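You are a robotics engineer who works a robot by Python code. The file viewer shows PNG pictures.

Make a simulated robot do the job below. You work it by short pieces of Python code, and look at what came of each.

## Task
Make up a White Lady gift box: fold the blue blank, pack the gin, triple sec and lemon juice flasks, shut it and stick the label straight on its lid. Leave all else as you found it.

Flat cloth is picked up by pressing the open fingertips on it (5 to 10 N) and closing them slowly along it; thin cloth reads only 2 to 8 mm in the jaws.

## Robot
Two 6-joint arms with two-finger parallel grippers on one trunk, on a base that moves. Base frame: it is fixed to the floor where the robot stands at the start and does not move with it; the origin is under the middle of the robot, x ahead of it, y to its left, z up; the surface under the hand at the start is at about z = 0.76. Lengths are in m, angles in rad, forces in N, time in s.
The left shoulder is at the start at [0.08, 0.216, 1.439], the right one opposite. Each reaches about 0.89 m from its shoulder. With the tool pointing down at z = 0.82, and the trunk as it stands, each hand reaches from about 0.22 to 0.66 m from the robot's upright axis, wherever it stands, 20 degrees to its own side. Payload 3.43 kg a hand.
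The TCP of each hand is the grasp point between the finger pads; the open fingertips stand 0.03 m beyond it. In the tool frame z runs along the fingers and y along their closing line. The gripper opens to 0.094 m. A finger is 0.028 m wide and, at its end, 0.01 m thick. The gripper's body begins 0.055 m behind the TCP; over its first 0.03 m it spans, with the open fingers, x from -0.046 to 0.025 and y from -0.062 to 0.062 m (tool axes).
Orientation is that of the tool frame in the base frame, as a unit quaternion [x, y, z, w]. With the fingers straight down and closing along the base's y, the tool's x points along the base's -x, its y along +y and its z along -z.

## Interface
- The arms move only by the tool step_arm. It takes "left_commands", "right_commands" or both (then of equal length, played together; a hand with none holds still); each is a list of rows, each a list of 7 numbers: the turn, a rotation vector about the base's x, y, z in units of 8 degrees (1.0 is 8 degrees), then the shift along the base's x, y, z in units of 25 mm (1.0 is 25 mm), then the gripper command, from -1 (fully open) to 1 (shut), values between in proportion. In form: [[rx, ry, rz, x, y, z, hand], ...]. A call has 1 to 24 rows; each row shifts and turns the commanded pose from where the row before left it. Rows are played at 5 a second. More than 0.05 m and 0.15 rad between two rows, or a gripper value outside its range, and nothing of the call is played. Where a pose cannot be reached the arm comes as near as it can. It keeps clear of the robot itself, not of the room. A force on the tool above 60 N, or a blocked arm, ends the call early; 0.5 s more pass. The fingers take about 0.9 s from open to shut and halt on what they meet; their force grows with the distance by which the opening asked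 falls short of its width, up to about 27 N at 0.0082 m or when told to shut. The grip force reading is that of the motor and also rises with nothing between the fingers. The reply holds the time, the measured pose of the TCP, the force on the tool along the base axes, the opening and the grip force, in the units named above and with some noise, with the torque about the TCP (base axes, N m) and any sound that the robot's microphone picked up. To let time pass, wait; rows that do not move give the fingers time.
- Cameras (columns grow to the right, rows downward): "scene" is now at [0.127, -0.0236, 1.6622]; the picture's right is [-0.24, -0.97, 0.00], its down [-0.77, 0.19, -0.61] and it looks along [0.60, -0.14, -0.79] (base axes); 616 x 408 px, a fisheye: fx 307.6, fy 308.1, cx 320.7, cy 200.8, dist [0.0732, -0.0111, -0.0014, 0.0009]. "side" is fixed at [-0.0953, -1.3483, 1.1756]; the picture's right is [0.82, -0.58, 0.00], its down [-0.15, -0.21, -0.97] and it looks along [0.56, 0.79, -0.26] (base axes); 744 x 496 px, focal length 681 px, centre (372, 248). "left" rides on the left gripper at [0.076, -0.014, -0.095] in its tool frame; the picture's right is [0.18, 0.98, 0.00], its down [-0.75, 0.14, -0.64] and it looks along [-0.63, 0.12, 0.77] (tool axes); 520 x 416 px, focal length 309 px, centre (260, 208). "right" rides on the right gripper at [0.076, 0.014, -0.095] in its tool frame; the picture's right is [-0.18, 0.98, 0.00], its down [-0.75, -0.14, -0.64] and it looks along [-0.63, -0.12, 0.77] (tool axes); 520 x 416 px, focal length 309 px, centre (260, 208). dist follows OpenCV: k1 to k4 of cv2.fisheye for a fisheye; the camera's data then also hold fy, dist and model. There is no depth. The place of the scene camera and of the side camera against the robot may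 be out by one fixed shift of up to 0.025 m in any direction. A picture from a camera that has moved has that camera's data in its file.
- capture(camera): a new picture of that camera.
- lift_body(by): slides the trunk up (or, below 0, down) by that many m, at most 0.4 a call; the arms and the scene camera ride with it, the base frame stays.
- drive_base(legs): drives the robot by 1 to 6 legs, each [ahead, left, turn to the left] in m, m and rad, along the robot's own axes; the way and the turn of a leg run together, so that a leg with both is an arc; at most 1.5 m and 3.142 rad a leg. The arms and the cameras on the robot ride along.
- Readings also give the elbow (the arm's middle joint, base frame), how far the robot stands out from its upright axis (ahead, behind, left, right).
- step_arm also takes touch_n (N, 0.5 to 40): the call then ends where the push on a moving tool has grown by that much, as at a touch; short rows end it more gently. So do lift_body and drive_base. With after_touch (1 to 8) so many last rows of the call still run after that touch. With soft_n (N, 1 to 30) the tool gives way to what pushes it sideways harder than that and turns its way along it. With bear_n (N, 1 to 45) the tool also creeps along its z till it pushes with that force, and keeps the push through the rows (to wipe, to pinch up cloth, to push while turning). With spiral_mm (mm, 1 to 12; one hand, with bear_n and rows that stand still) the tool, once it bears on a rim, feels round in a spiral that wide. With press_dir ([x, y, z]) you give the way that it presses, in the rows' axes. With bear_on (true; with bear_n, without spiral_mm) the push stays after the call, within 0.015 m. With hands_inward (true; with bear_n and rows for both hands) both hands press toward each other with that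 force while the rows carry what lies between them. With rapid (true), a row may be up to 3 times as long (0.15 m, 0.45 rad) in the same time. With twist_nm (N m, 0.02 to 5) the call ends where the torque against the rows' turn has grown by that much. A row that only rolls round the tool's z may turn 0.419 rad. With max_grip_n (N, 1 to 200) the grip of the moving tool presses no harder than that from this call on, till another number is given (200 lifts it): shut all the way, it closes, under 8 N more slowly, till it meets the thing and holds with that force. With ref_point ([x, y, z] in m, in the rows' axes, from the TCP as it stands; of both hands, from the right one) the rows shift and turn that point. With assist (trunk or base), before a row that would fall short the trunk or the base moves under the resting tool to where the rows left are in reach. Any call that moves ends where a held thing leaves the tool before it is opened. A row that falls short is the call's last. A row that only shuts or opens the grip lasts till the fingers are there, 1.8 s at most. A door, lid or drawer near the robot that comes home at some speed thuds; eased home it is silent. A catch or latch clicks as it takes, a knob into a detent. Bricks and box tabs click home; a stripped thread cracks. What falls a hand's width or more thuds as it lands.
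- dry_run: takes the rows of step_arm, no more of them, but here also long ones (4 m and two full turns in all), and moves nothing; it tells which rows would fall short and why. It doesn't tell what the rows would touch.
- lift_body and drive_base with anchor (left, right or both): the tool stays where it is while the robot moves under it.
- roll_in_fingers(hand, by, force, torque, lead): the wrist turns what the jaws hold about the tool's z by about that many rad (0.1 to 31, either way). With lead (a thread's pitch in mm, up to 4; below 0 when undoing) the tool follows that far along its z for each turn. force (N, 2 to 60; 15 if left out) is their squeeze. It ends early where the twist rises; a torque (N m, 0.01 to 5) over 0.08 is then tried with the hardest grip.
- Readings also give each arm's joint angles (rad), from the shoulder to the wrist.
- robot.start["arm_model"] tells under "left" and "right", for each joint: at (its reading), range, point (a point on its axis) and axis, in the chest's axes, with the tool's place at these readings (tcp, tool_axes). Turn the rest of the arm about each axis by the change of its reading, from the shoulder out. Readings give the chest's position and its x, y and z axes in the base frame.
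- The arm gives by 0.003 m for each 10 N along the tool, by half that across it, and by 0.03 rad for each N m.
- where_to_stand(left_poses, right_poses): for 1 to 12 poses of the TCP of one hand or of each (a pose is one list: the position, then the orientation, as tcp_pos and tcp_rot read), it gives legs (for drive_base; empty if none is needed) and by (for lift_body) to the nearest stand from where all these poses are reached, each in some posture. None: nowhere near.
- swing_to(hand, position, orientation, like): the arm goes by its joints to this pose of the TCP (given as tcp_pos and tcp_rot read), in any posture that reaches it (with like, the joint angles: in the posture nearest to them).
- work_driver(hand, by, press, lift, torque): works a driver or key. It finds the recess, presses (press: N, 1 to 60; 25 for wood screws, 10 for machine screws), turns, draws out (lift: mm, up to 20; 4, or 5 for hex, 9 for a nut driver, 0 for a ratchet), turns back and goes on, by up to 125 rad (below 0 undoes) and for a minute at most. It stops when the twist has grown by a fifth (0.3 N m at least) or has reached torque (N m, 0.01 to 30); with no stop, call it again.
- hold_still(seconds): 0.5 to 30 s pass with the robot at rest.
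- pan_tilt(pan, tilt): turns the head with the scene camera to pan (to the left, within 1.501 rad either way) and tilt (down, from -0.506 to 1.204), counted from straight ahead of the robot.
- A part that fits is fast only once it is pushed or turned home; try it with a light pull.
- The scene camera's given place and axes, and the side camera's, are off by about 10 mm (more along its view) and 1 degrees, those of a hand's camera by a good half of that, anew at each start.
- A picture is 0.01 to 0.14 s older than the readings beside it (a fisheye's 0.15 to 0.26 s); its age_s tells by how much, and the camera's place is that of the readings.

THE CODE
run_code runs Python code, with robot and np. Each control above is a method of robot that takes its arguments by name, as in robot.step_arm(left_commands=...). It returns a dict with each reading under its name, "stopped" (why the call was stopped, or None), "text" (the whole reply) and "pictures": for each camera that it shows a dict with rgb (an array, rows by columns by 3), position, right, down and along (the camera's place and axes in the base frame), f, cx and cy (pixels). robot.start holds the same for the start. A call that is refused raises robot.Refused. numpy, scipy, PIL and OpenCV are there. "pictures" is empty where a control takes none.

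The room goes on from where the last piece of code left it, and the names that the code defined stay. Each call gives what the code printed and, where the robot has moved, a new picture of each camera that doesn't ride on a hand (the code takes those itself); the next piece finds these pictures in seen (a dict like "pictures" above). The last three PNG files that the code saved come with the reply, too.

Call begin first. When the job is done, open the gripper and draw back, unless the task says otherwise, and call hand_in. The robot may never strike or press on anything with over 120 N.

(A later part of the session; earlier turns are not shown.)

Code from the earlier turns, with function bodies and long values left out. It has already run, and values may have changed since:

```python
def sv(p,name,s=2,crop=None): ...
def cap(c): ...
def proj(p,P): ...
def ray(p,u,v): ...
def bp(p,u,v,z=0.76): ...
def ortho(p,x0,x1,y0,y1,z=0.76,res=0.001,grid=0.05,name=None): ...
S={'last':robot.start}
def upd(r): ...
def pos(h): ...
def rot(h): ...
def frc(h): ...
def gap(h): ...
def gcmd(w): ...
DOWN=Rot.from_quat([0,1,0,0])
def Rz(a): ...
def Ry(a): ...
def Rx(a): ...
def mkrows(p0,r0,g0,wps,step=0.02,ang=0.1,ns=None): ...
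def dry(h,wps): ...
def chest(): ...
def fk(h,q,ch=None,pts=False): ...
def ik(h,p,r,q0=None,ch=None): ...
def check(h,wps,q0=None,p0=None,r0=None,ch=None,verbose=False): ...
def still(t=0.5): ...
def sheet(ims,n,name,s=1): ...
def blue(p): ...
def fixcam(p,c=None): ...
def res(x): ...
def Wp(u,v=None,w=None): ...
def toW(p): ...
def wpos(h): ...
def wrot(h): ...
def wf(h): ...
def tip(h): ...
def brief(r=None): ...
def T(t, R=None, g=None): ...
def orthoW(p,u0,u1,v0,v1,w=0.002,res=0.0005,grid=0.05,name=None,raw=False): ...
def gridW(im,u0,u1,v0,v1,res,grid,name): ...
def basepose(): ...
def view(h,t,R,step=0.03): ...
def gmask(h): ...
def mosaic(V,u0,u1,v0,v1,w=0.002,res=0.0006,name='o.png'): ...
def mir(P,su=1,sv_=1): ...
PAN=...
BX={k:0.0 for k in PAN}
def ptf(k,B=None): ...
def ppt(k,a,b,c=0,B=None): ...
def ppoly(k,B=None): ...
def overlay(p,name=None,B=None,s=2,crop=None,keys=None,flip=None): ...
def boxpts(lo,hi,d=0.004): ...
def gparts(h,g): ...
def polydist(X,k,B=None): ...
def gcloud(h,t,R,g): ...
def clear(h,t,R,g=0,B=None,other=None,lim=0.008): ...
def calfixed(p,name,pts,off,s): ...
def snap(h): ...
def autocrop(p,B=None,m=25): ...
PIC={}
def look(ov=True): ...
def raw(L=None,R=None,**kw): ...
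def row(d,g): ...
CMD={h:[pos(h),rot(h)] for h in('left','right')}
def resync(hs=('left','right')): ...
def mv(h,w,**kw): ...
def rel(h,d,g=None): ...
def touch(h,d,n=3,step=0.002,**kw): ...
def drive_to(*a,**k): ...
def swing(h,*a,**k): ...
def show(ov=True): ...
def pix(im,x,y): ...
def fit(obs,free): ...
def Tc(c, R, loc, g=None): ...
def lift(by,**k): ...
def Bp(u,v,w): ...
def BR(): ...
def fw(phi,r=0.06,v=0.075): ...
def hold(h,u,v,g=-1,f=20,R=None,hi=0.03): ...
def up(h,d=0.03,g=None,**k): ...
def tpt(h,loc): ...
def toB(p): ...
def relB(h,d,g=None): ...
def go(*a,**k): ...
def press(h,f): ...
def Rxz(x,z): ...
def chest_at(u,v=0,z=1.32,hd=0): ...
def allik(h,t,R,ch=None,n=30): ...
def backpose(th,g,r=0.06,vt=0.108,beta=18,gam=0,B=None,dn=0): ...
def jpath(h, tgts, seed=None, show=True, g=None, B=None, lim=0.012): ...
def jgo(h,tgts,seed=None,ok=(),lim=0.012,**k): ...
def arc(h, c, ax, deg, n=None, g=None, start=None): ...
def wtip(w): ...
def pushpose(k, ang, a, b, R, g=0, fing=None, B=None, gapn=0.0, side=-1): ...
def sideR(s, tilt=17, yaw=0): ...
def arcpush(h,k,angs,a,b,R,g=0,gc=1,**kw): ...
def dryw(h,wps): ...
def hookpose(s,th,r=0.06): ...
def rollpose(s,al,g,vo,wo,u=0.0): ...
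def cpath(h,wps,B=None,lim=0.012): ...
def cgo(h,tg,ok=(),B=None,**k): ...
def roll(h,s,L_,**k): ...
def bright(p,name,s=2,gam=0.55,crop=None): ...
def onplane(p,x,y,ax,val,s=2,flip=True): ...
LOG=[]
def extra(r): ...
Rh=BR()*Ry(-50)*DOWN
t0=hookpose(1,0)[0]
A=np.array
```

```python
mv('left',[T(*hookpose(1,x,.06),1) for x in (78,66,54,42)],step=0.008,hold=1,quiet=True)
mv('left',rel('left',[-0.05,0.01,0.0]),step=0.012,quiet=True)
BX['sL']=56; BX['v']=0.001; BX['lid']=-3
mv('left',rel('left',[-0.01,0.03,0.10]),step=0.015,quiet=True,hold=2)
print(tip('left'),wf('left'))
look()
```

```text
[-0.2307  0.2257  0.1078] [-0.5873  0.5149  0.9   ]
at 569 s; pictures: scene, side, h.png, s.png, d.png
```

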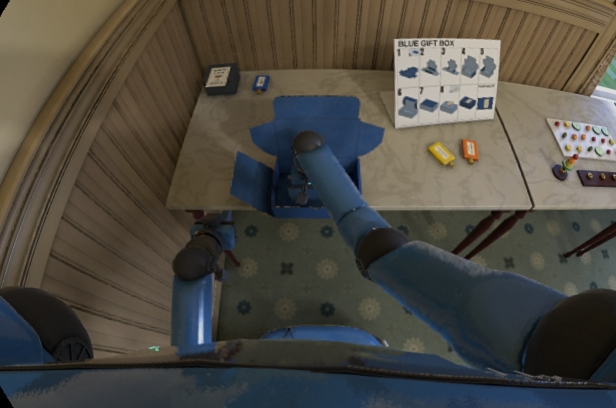

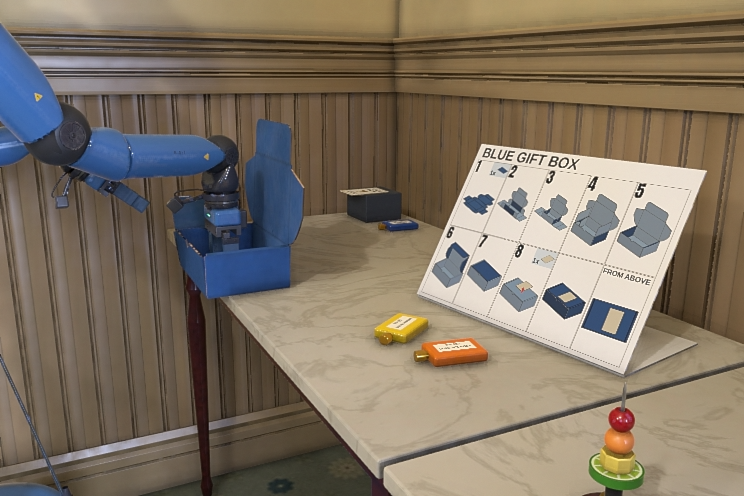

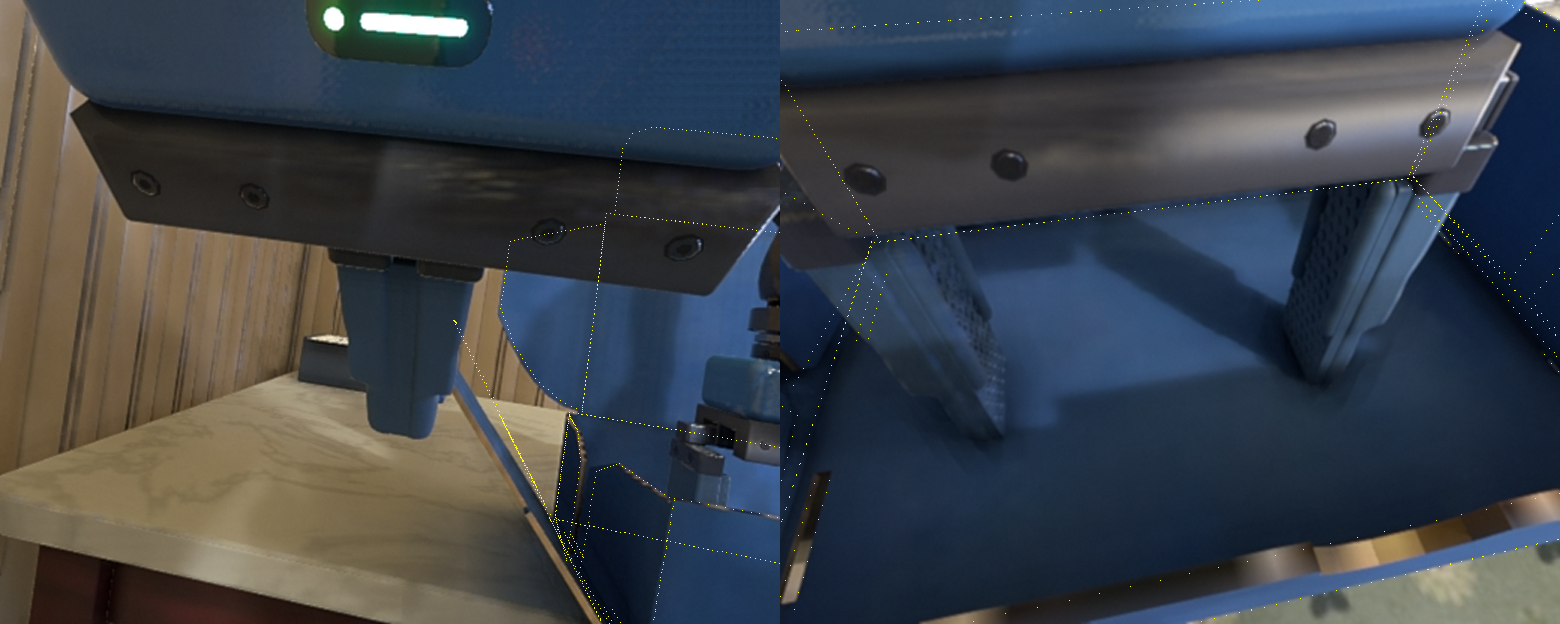

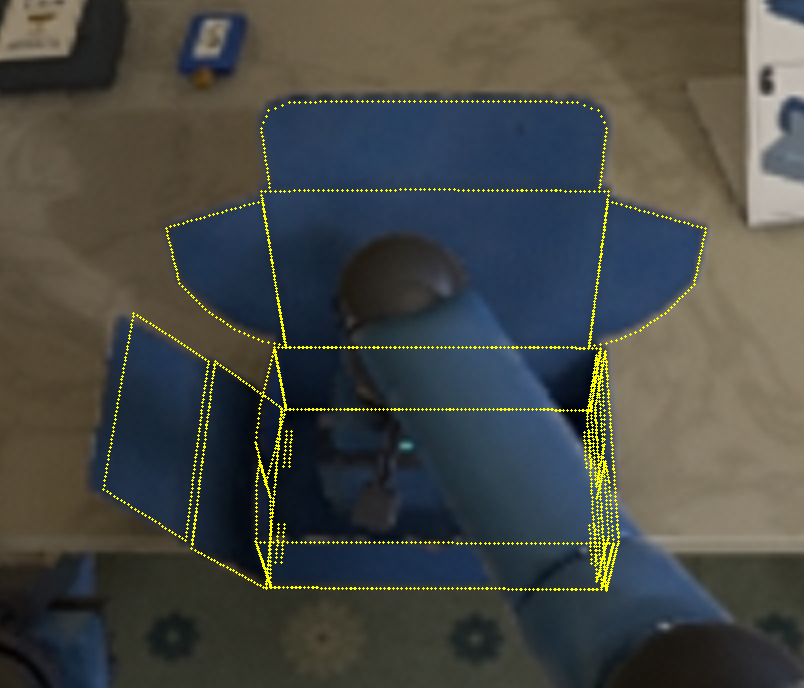

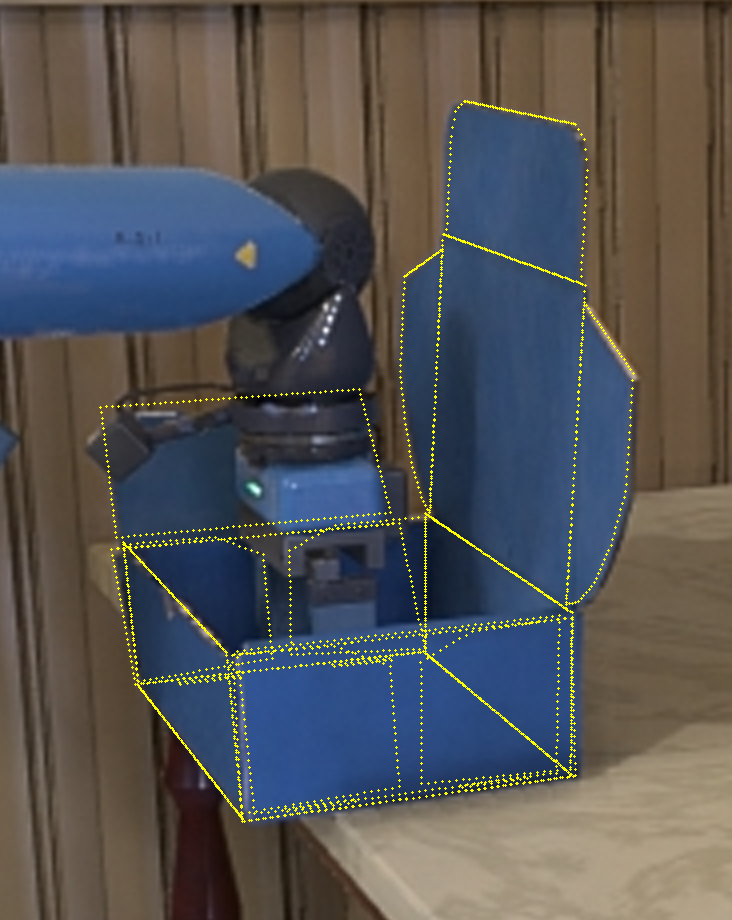

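```python
print([ (i,l[l.lower().find('sound')-20:l.lower().find('sound')+80]) for i,l in enumerate(LOG) if 'sound' in l.lower() or 'click' in l.lower()][-10:])
print(LOG[-1][:1500])
BX['sL']=52
up('right',0.02)
R0=BR()*DOWN
cgo('right',[(Bp(-0.005,0.0,0.05),R0,gcmd(0.05)),(Bp(-0.005,-0.05,0.105),R0,gcmd(0.05)),(Bp(-0.005,-0.119,0.105),R0,gcmd(0.05))],step=0.015,hold=2)
print(tip('right'),wf('right'))
look()
```

```text
[]
clock: 569.2
left_tcp_pos: [0.3113, 0.1088, 0.8871]
left_tcp_rot: [0.07, 0.904, -0.032, 0.421]
left_wrist_force: [-0.5, 0.6, 0.9]
left_mean force: [-0.3, 0.24, 0.73]
left_ft_torque: [0.02, -0.04, -0.01]
left_finger_gap: 0.0
left_finger_force: 20.5
left_joint angles: [0.045, -0.48, 0.0, 2.18, 0.052, -0.833, -0.068]
left_elbow: [-0.1587, 0.1663, 1.0119]
right_tcp_pos: [0.4145, -0.1172, 0.7922]
right_tcp_rot: [0.077, 0.997, -0.001, 0.0]
right_wrist_force: [-6.1, -4.9, 22.9]
right_mean force: [-5.79, -5.01, 22.64]
right_ft_torque: [-0.07, 0.17, -0.11]
right_finger_gap: 0.0936
right_finger_force: 0.1
right_joint angles: [-0.45, 0.531, 0.0, 0.963, 0.0, -1.496, 0.457]
right_elbow: [0.1187, -0.2083, 1.0557]
left joints allow a turn about the tool's z of: [2.793, -2.967]
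trunk travel left (down, up): [-0.683, 0.157]
robot x, y, heading: [-0.1325, -0.0477, -0.152]
stands out: [0.605, 0.395, 0.374, 0.37]
chest position: [-0.1382, -0.0502, 1.3523]
chest axes: [[0.9891, -0.1472, 0.0027], [0.1472, 0.9891, 0.0007], [-0.0028, -0.0002, 1.0]]
head pan, tilt: [0.002, 1.051]
stops so far: 1, the hardest at 80 N
cpath right {}
[-0.1127 -0.1184  0.1049] [-0.525   0.1198 -0.6   ]
at 573 s; pictures: scene, side, h.png, s.png, d.png
```

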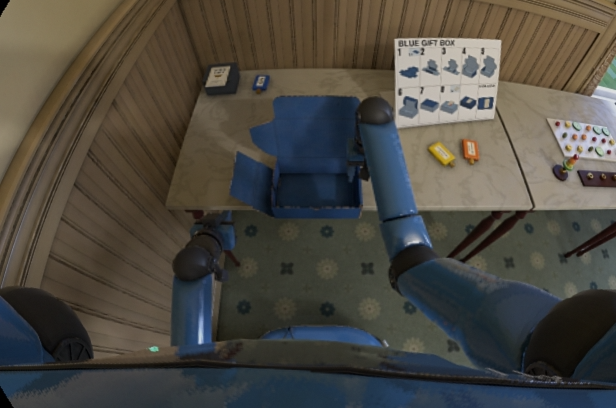

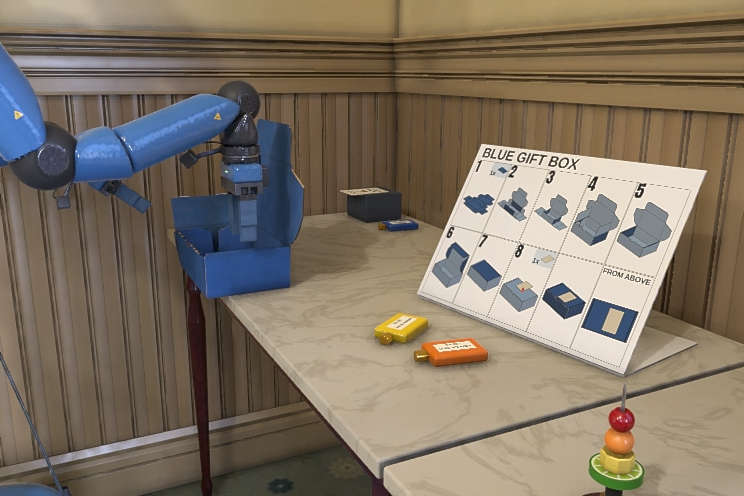

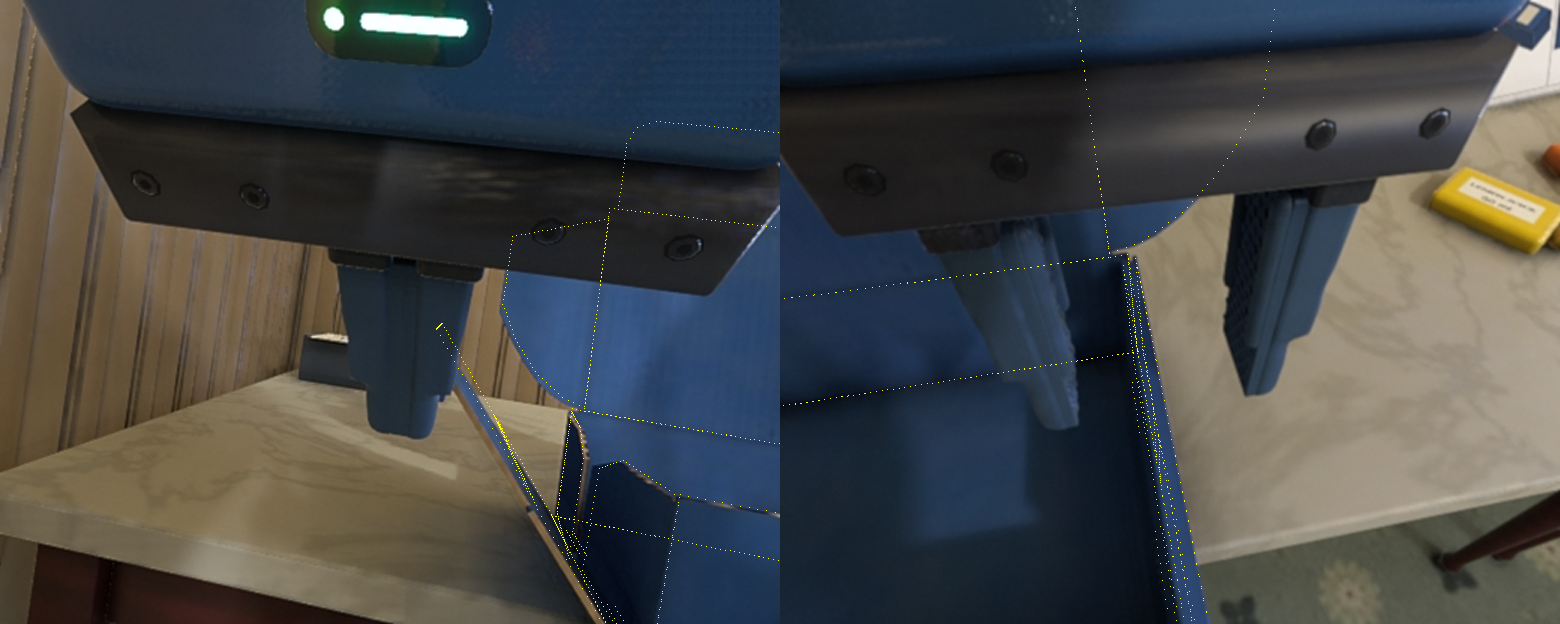

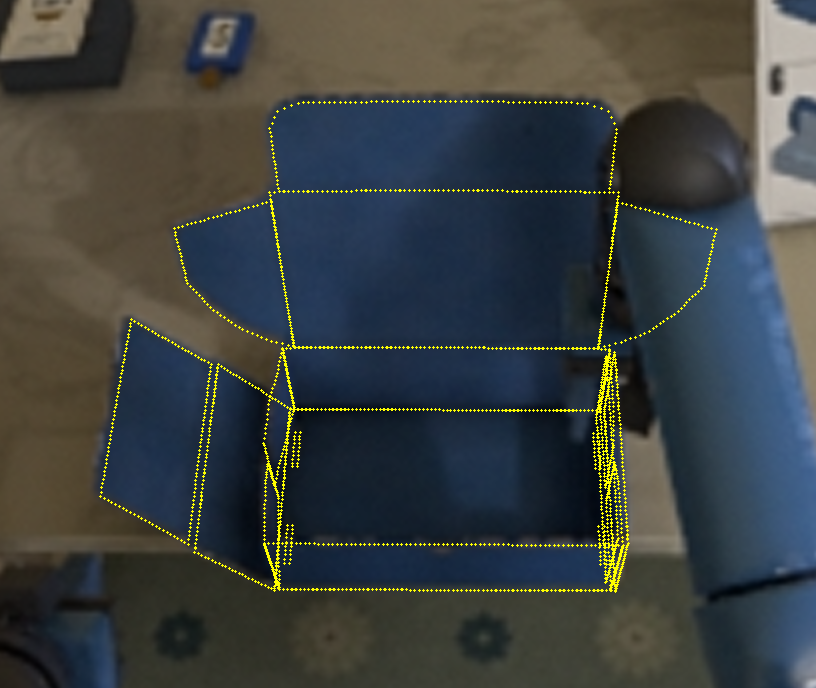

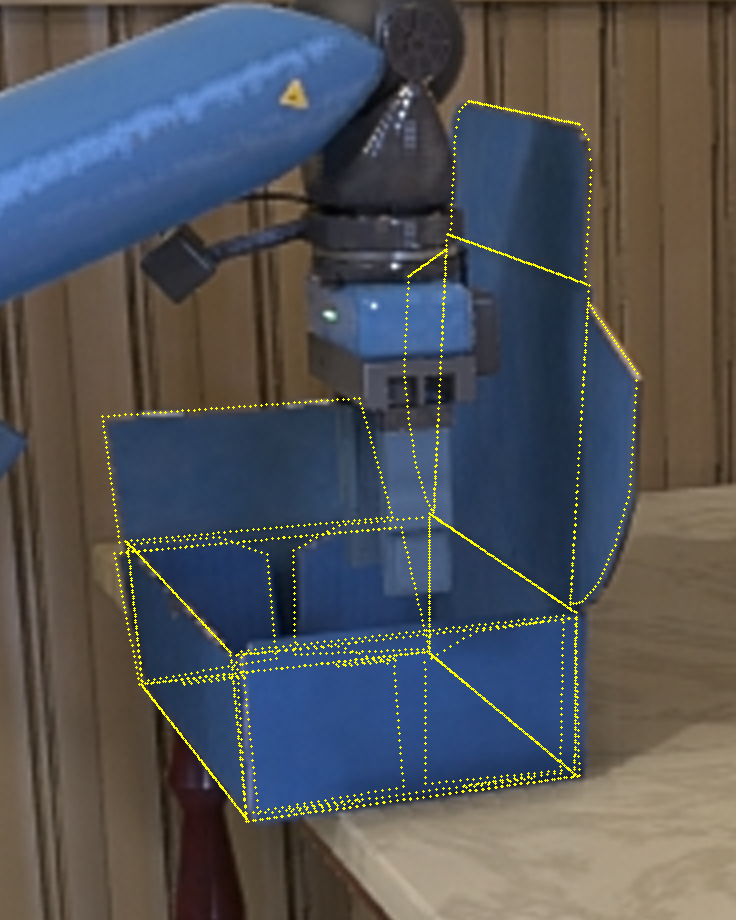

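```python
mv('right',T(Bp(-0.005,-0.119,0.04),R0,gcmd(0.04)),step=0.012,hold=1,quiet=True)
mv('right',T(Bp(-0.005,-0.119,0.04),R0,gcmd(0.02)),hold=2,quiet=True)
mv('right',T(Bp(-0.005,-0.119,0.04),R0,1),hold=4,quiet=True)
print(tip('right'),gap('right'),wf('right'))
du,dv=0.0535,-0.061
mv('right',rel('right',[du,dv,0.0005]),step=0.008,hold=3,quiet=True)
BX['u']+=du; BX['v']+=dv
print(tip('right'),gap('right'),wf('right'))
look()
```

```text
[-0.1141 -0.1172  0.0406] 0.0131 [-0.6292 -0.504   0.    ]
[-0.0606 -0.1788  0.0403] 0.0131 [0.4838 0.7848 2.8   ]
at 580 s; pictures: scene, side, h.png, s.png, d.png
```

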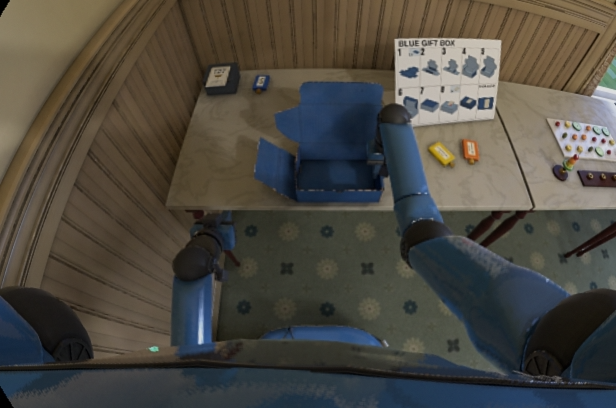

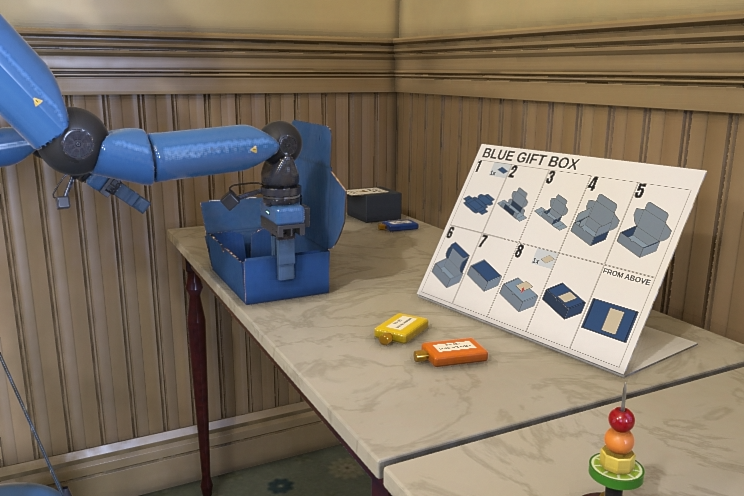

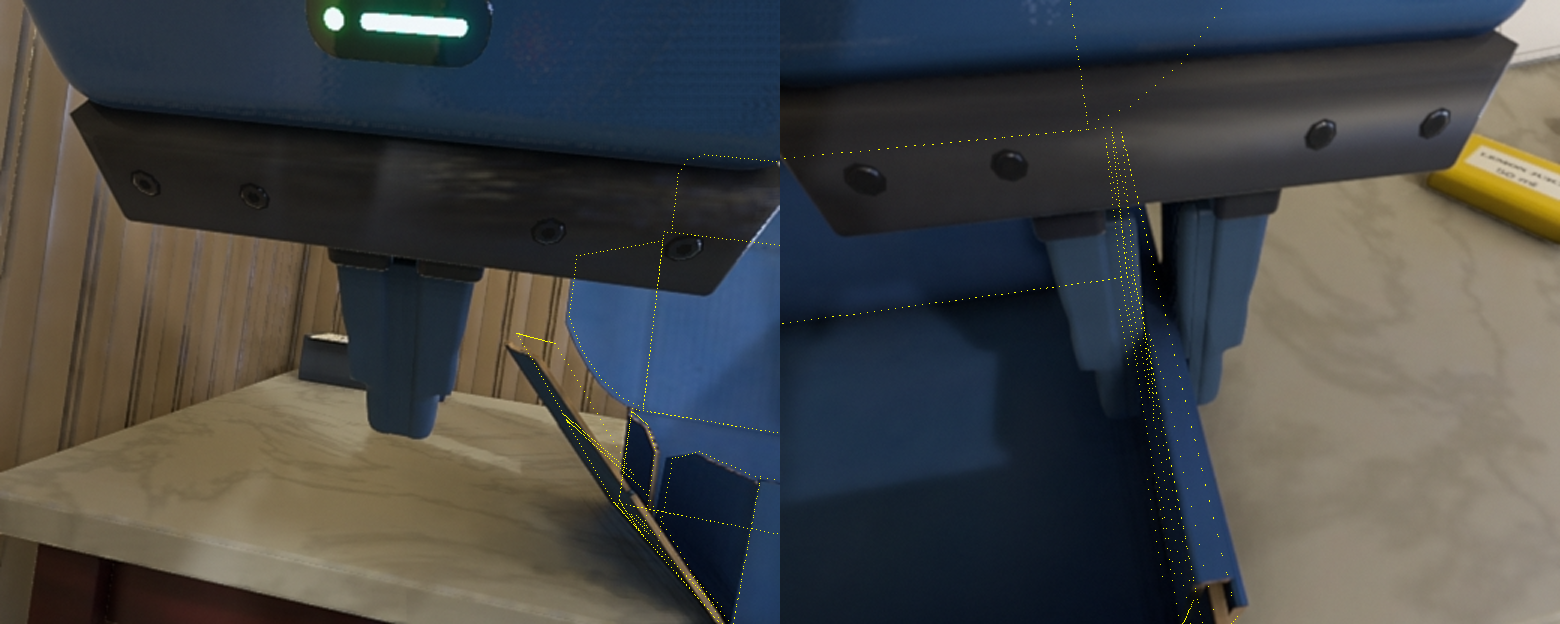

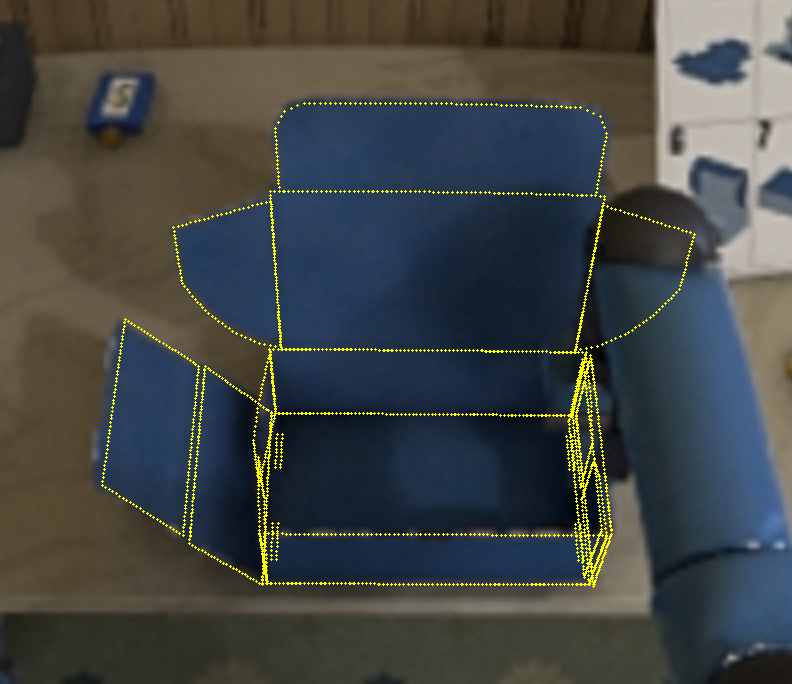

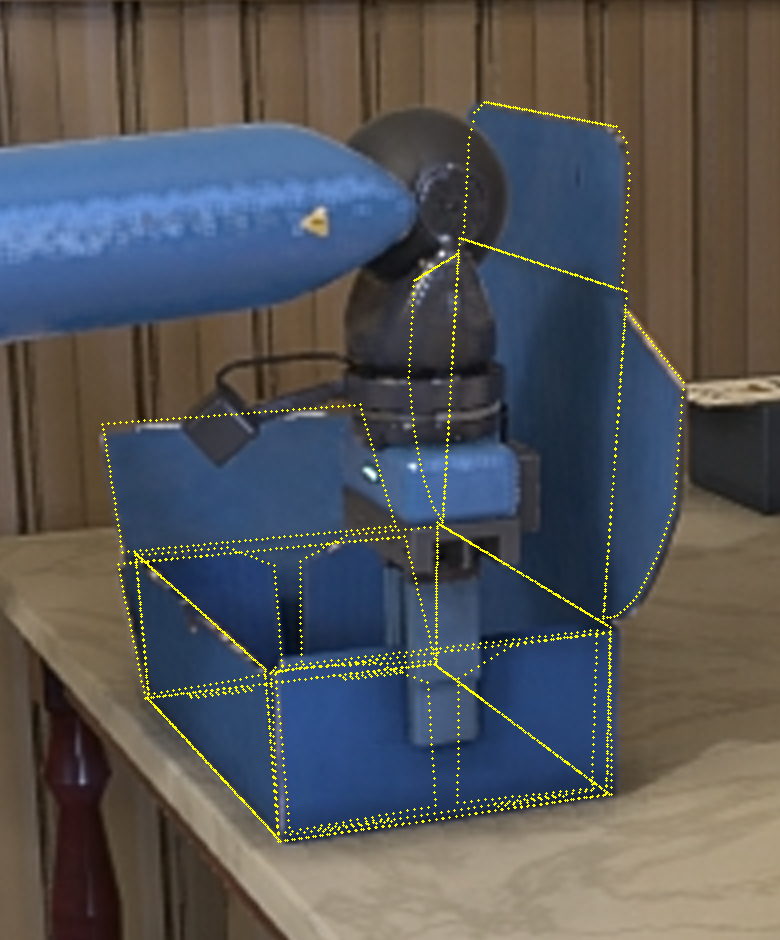

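```python
R0=BR()*DOWN
mv('right',T(tip('right')*0+wtip(CMD['right']) if False else Bp(-0.005,-0.119,0.0405),R0,gcmd(0.05)),hold=4,quiet=True)
mv('right',T(Bp(-0.005,-0.119,0.105),R0,gcmd(0.05)),step=0.015,quiet=True)
mv('right',T(Bp(-0.01,-0.049,0.105),R0,gcmd(0.08)),step=0.015,quiet=True)
BX['sL']=50
```

```text
at 584 s; pictures: scene, side
```

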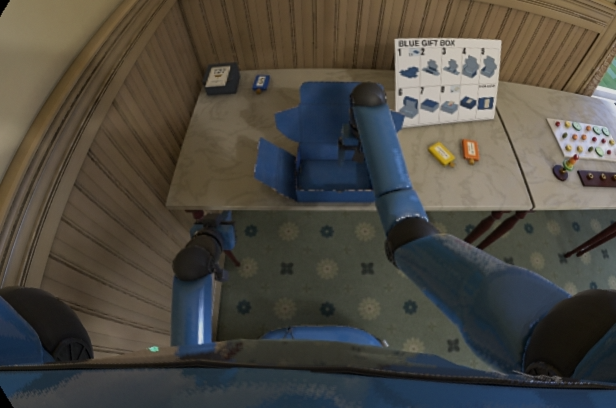

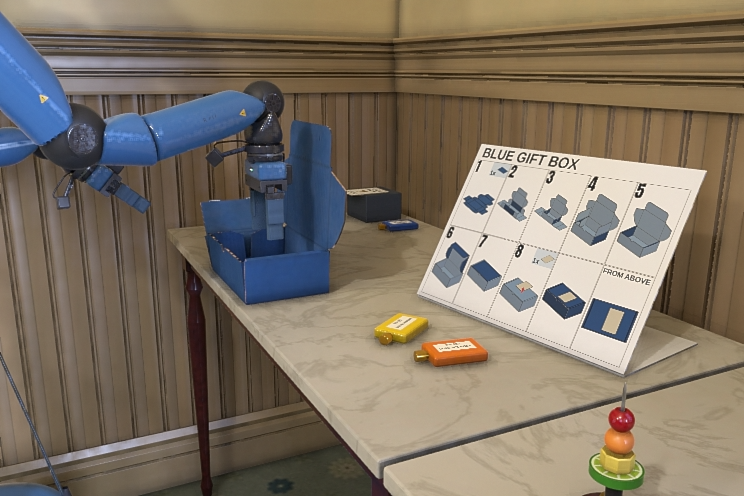

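```python
def chk(h,poses,ch=None,seed=None):
    q=seed
    for t,R in poses:
        p,r,_=T(t,R); q,e=ik(h,p,r,q,ch); print(np.round(t,3),q.round(2),'%.4f'%e, 'wrist v %.3f'%((t-R.apply([0,0,.235]))[1]))
mid=(A([-0.10,0.25,0.10]),rollpose(1,50,.055,.225,.034)[1])
print('now'); chk('left',[mid])
ch=chest_at(-0.56,0.03,1.32)
print('planned'); chk('left',[mid]+[rollpose(1,*x) for x in [(8,.055,.228,.034),(8,.055,.19,.036),(14,.083,.1235,.05),(54,.083,.1235,.05),(90,.055,.125,.045),(90,.036,.125,.008)]],ch)
chk('right',[(Bp(-0.005,-0.049,0.003),R0),(Bp(-0.01,-0.049,0.105),R0)],ch)
print(cpath('left',[T(*mid,gcmd(.055))]))
```

```text
now
[-0.1   0.25  0.1 ] [ 0.35  0.5   0.    1.15  0.68 -1.86 -0.23] 0.0000 wrist v 0.401
planned
[-0.1   0.25  0.1 ] [ 0.39  0.14  0.    1.75  0.75 -2.01 -0.07] 0.0140 wrist v 0.401
[-0.056  0.164  0.061] [ 0.34  0.36  0.    0.87  1.32 -1.84 -0.4 ] 0.0000 wrist v 0.397
[-0.055  0.126  0.063] [ 0.26  0.32  0.    0.95  1.36 -1.77 -0.35] 0.0000 wrist v 0.359
[-0.055  0.053  0.09 ] [ 0.08  0.21  0.    1.26  1.32 -1.63 -0.11] 0.0000 wrist v 0.281
[-0.055  0.03   0.074] [-0.18  0.22  0.    1.62  0.62 -1.69  0.31] 0.0000 wrist v 0.168
[-0.055  0.037  0.045] [-0.46  0.34  0.    1.49  0.   -1.84  0.46] 0.0000 wrist v 0.037
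[-0.055  0.047  0.008] [-0.44  0.32  0.    1.41  0.   -1.73  0.44] 0.0000 wrist v 0.047
[-0.06  -0.109  0.003] [-0.18  0.2   0.    1.57  0.   -1.77  0.18] 0.0000 wrist v -0.109
[-0.065 -0.109  0.105] [-0.18  0.22  0.    1.84  0.   -2.01  0.18] 0.0136 wrist v -0.109
{}
at 584 s; pictures: none, as the robot has not moved
```

```python
mid=(A([-0.065,0.225,0.075]),rollpose(1,35,.055,.225,.034)[1])
chk('left',[mid]); chk('left',[mid],ch)
mv('right',T(Bp(-0.005,-0.049,0.035),R0,gcmd(0.08)),step=0.015,quiet=True)
cgo('left',[(A([-0.12,0.24,0.10]),rollpose(1,50,.055,.225,.034)[1],gcmd(.055)),(mid[0],mid[1],gcmd(.055))],step=0.015)
print(tip('left'),tip('right'))
```

```text
[-0.065  0.225  0.075] [ 0.36  0.79  0.    0.4   0.87 -1.63 -0.52] 0.0000 wrist v 0.418
[-0.065  0.225  0.075] [ 0.39  0.26  0.    1.39  0.95 -1.94 -0.16] 0.0000 wrist v 0.418
cpath left {}
[-0.0641  0.2263  0.0737] [-0.0604 -0.1091  0.0347]
at 590 s; pictures: scene, side
```

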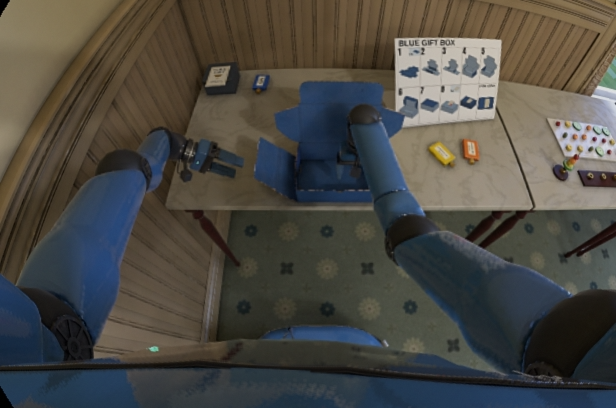

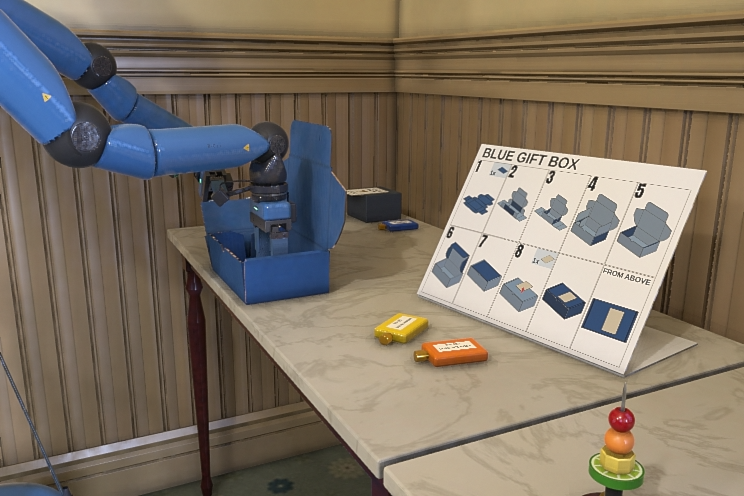

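```python
r=drive_to(-0.56,0.03,0,anchor='both'); print(r['stopped'] if isinstance(r,dict) else r)
print(basepose(),S['last']['chest position'],tip('left'),tip('right'))
dz=1.325-S['last']['chest position'][2]
if abs(dz)>0.01: lift(dz,anchor='both')
print(S['last']['chest position'],tip('left'),tip('right'),wf('left'),wf('right'))
look()
```

```text
>> cut short: leg 1
base [-0.668  0.002  0.241] None
None
(np.float64(-0.6677478053660041), np.float64(0.002041673060281347), np.float64(0.24104151401148677)) [-0.1343, -0.0493, 1.3526] [-0.0641  0.2263  0.0732] [-0.0602 -0.1091  0.0344]
  >> left hand out of reach, approached as far as the arm can: row 1
chest [-0.1352, -0.0489, 1.345] None
[-0.1352, -0.0489, 1.345] [-0.0614  0.2244  0.0731] [-0.0605 -0.1091  0.0347] [ 0.8836 -0.4682 -0.2   ] [-0.0677 -0.2131  0.5   ]
at 591 s; pictures: scene, side, h.png, s.png, d.png
```

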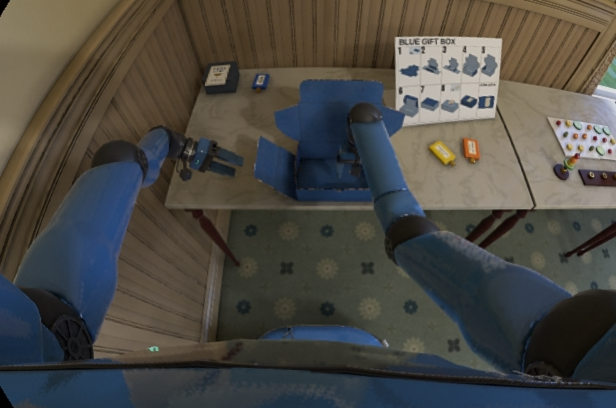

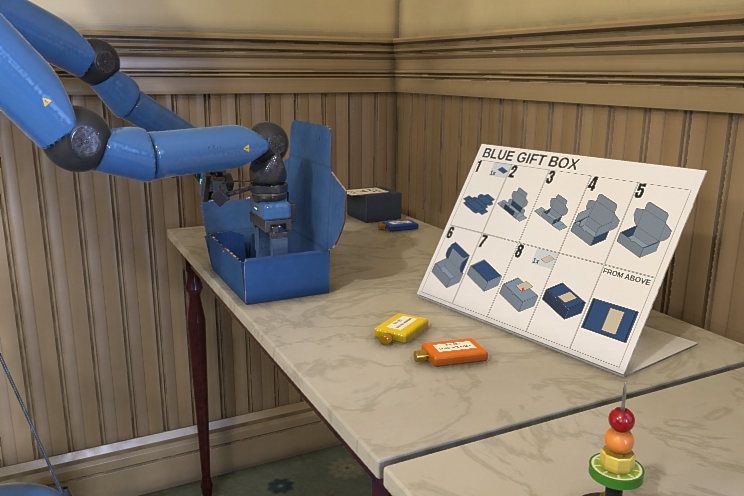

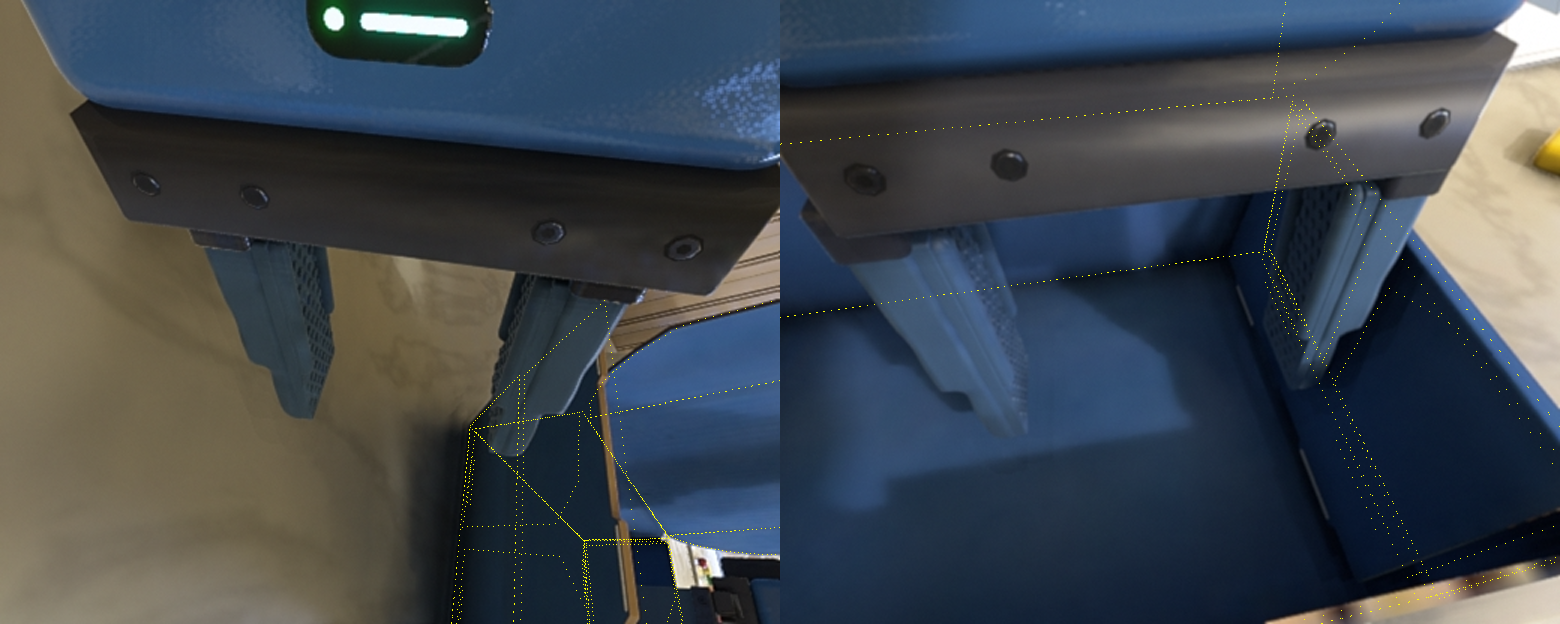

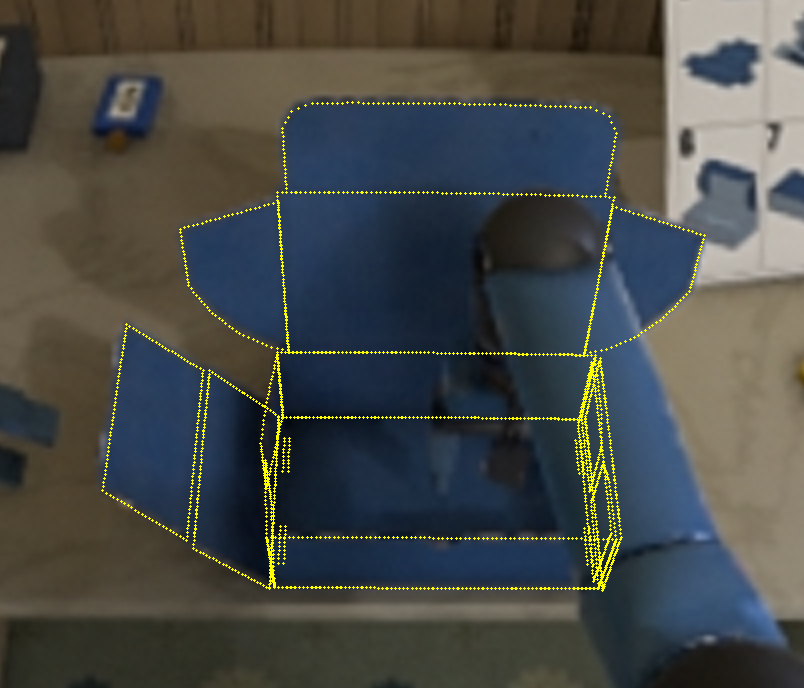

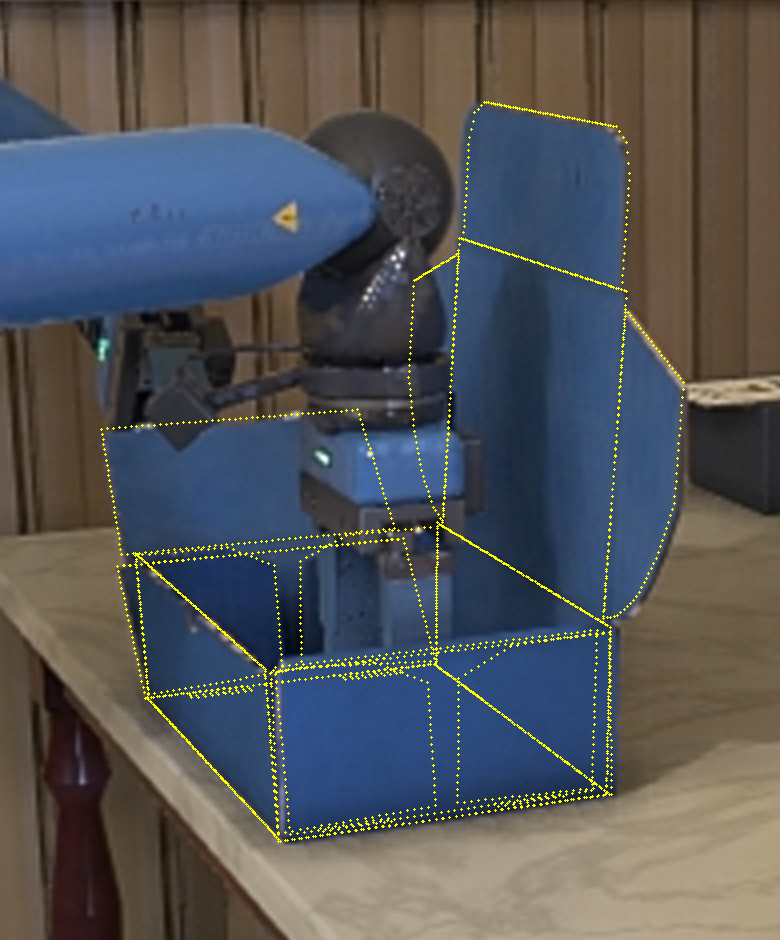

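```python
from PIL import Image
p=PIC['right']
im=np.asarray(p['rgb']).astype(float)[::-1,::-1]
crop=im[110:416,250:520]
out=(255*np.clip((crop/255)*2.2,0,1)**0.7).astype(np.uint8)
Image.fromarray(out).resize((270*4,306*4),Image.LANCZOS).save('c.png')
for px,py in [(1228,258),(1240,288),(1252,325),(1300,450),(1328,518),(1362,580)]:
    pp,u_,v_=pix('h',px,py); print((px,py),toB(bp(pp,u_,v_,0.003)) if True else None)
print(LOG[-2][:600]);print(LOG[-1][:600])
```

```text
(1228, 258) [ 1.2755 -0.6546  0.003 ]
(1240, 288) [ 1.1587 -0.6367  0.003 ]
(1252, 325) [ 1.0339 -0.6107  0.003 ]
(1300, 450) [ 0.7048 -0.5575  0.003 ]
(1328, 518) [ 0.5697 -0.5393  0.003 ]
(1362, 580) [ 0.4608 -0.5391  0.003 ]
clock: 590.4
left_tcp_pos: [0.5026, 0.1041, 0.8505]
left_tcp_rot: [0.068, 0.885, -0.459, -0.038]
left_wrist_force: [0.3, 0.7, 0.2]
left_ft_torque: [0.05, -0.01, 0.0]
left_finger_gap: 0.0548
left_finger_force: 0.1
left_joint angles: [0.356, 0.918, 0.0, 0.126, 0.871, -1.534, -0.628]
left_elbow: [0.277, 0.2161, 1.16]
right_tcp_pos: [0.4502, -0.252, 0.8244]
right_tcp_rot: [0.078, 0.997, 0.0, 0.002]
right_wrist_force: [0.7, -0.6, -0.9]
right_ft_torque: [0.01, -0.01, 0.01]
right_finger_gap: 0.0802
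right_finger_force: 0.1
right_joint angles: [-0.19, 0.546, 0.0, 1.045, 0.0, -1.587, 0.199]
right_elbow:
clock: 591.3
left_tcp_pos: [0.5049, 0.1018, 0.8504]
left_tcp_rot: [0.068, 0.885, -0.459, -0.038]
left_wrist_force: [0.8, -0.6, -0.2]
left_ft_torque: [0.01, 0.01, -0.01]
left_finger_gap: 0.0548
left_finger_force: 0.0
left_joint angles: [0.356, 0.963, 0.0, 0.042, 0.873, -1.51, -0.656]
left_elbow: [0.2861, 0.2176, 1.1683]
left hand out of reach, approached as far as the arm can: row 1
right_tcp_pos: [0.45, -0.252, 0.8247]
right_tcp_rot: [0.078, 0.997, 0.0, 0.001]
right_wrist_force: [-0.1, -0.2, 0.5]
right_ft_torque: [0.0, 0.01, -0.02]
right_finger_gap: 0.0802
right_finger_force: 0.1
right_joint a
at 591 s; pictures: c.png
```

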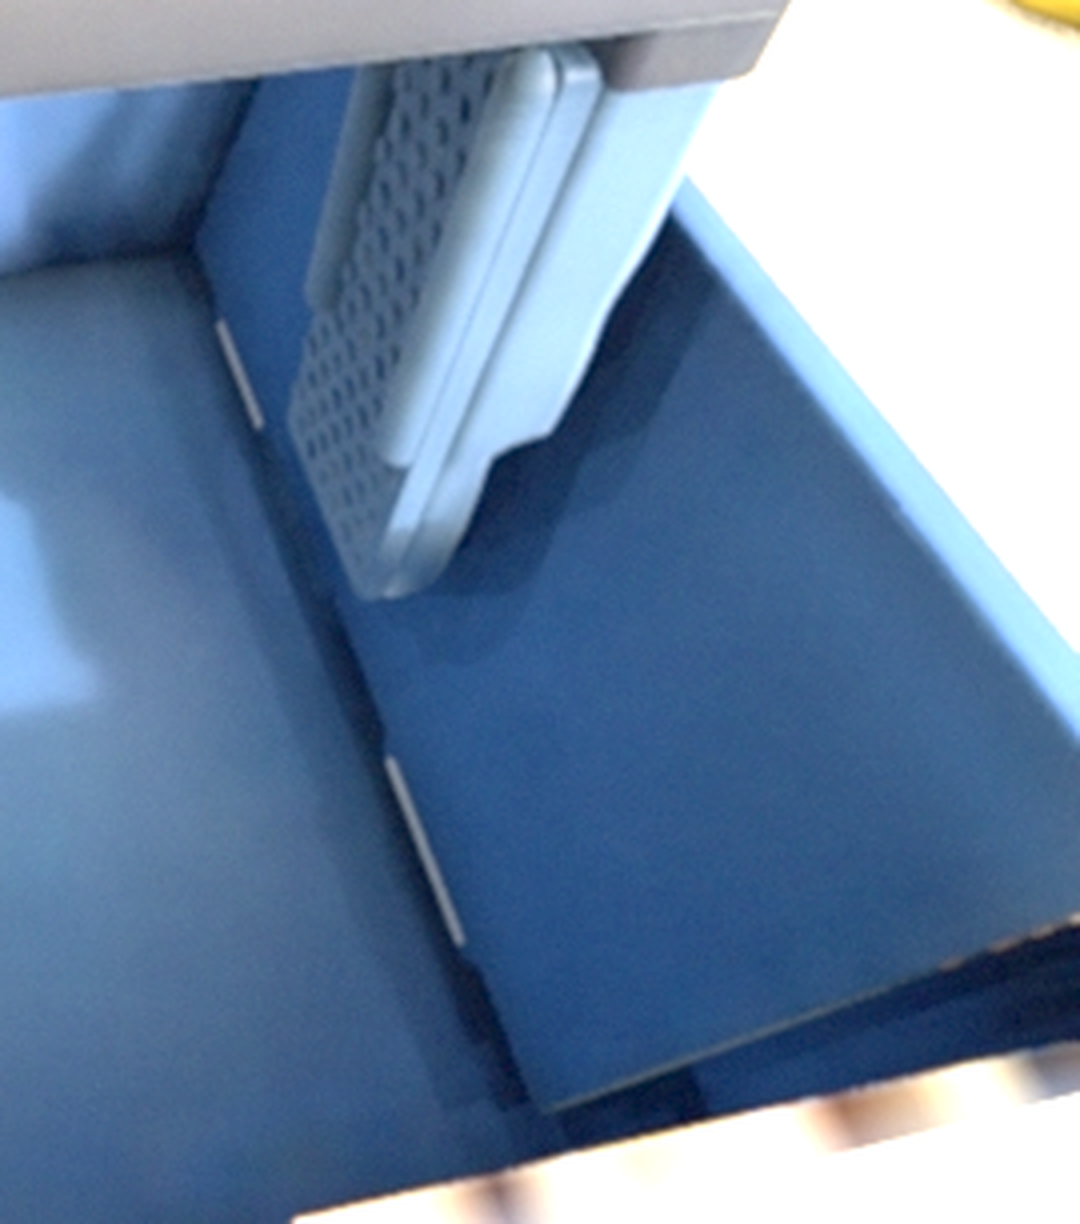

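```python
print(PAN)
for px,py in [(195,240),(222,322),(260,428),(392,760),(462,945),(548,1108)]:
    X=250+px/4; Y=110+py/4; u_=520-X; v_=416-Y
    print((px,py),[toB(toW(bp(PIC['right'],u_,v_,0.76+z))).round(4) for z in (0.003,0.006)])
```

```text
{'base': (None, None, None, [(-0.0765, -0.122), (-0.0765, 0.122), (0.0765, 0.122), (0.0765, -0.122)]), 'front': ('base', (-0.0765, 0), (0, 1, 0), [(-0.0765, -0.1185), (-0.0765, 0.1185), (-0.153, 0.1185), (-0.153, -0.1185)]), 'back': ('base', (0.0765, 0), (0, -1, 0), [(0.0765, -0.1185), (0.0765, 0.1185), (0.154, 0.1185), (0.154, -0.1185)]), 'lid': ('back', (0.154, 0), (0, -1, 0), [(0.154, -0.11), (0.154, 0.11), (0.304, 0.11), (0.304, -0.11)]), 'tuck': ('lid', (0.304, 0), (0, -1, 0), [(0.304, -0.104), (0.304, 0.104), (0.355, 0.104), (0.368, 0.098), (0.374, 0.085), (0.374, -0.085), (0.368, -0.098), (0.355, -0.104)]), 'efL': ('front', (0, 0.1185), (1, 0, 0), [(-0.079, 0.1185), (-0.079, 0.19), (-0.136, 0.19), (-0.149, 0.166), (-0.152, 0.1185)]), 'ebL': ('back', (0, 0.1185), (1, 0, 0), [(0.079, 0.1185), (0.079, 0.19), (0.136, 0.19), (0.149, 0.166), (0.152, 0.1185)]), 'flL': ('lid', (0, 0.11), (1, 0, 0), [(0.156, 0.11), (0.161, 0.126), (0.174, 0.145), (0.195, 0.163), (0.222, 0.177), (0.274, 0.177), (0.296, 0.11)]), 'sL': ('base', (0, 0.122), (1, 0, 0), [(-0.0775, 0.122), (0.0775, 0.122), (0.0775, 0.198), (-0.0775, 0.198)]), 'spL': ('sL', (0, 0.198), (1, 0, 0), [(-0.074, 0.198), (0.074, 0.198), (0.074, 0.2045), (-0.074, 0.2045)]), 'inL': ('spL', (0, 0.2045), (1, 0, 0), [(-0.074, 0.2045), (0.074, 0.2045), (0.0705, 0.28), (-0.0705, 0.28)]), 'efR': ('front', (0, -0.1185), (-1, 0, 0), [(-0.079, -0.1185), (-0.079, -0.19), (-0.136, -0.19), (-0.149, -0.166), (-0.152, -0.1185)]), 'ebR': ('back', (0, -0.1185), (-1, 0, 0), [(0.079, -0.1185),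 (0.079, -0.19), (0.136, -0.19), (0.149, -0.166), (0.152, -0.1185)]), 'flR': ('lid', (0, -0.11), (-1, 0, 0), [(0.156, -0.11), (0.161, -0.126), (0.174, -0.145), (0.195, -0.163), (0.222, -0.177), (0.274, -0.177), (0.296, -0.11)]), 'sR': ('base', (0, -0.122), (-1, 0, 0), [(-0.0775, -0.122), (0.0775, -0.122), (0.0775, -0.198), (-0.0775, -0.198)]), 'spR': ('sR', (0, -0.198), (-1, 0, 0), [(-0.074, -0.198), (0.074, -0.198), (0.074, -0.2045), (-0.074, -0.2045)]), 'inR': ('spR', (0, -0.2045), (-1, 0, 0), [(-0.074, -0.2045), (0.074, -0.2045), (0.0705, -0.28), (-0.0705, -0.28)])}
(195, 240) [array([ 0.0759, -0.0994,  0.003 ]), array([ 0.0729, -0.0983,  0.006 ])]
(222, 322) [array([ 0.0549, -0.0985,  0.003 ]), array([ 0.0523, -0.0974,  0.006 ])]
(260, 428) [array([ 0.031 , -0.0979,  0.003 ]), array([ 0.0289, -0.0968,  0.006 ])]
(392, 760) [array([-0.0265, -0.0983,  0.003 ]), array([-0.0276, -0.0972,  0.006 ])]
(462, 945) [array([-0.0504, -0.098 ,  0.003 ]), array([-0.0511, -0.0969,  0.006 ])]
(548, 1108) [array([-0.0687, -0.1005,  0.003 ]), array([-0.069 , -0.0993,  0.006 ])]
at 591 s; pictures: none, as the robot has not moved
```

```python
BX['inR']=90; BX['spR']=78
cgo('left',[(A([-0.11,0.215,0.085]),rollpose(1,38,.055,.225,.034)[1],gcmd(.055))],step=0.012,hold=2)
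print(S['last']['left_joint angles'],S['last']['chest position'])
chk('left',[(tip('left'),wrot('left'))],ch)
r=drive_to(-0.60,0.02,0,anchor='both')
print(basepose(),S['last']['chest position'],tip('left'),tip('right'),S['last']['left_joint angles'],S['last']['right_joint angles'])
```

```text
cpath left {}
CHECK left row 0 / 2 p [0.4801 0.1005 0.8569] q [ 0.35  0.96  0.    0.03  0.85 -1.55 -0.66] err 0.0191
Traceback (most recent call last):
  File "code20", line 29, in mv
    def mv(h,w,**kw): return go(**{h[0].upper():w},**kw)
                             ~~^^^^^^^^^^^^^^^^^^^^^^^^^
  File "code34", line 4, in go
    try: r=_go3(*a,**k)
           ~~~~^^^^^^^^
  File "code23", line 11, in go
    r=_go2(*a,**k)
  File "code20", line 9, in go
    if not check(h,w): raise RuntimeError('unreachable')
                       ^^^^^^^^^^^^^^^^^^^^^^^^^^^^^^^^^
RuntimeError: unreachable
at 591 s; pictures: none, as the robot has not moved
```

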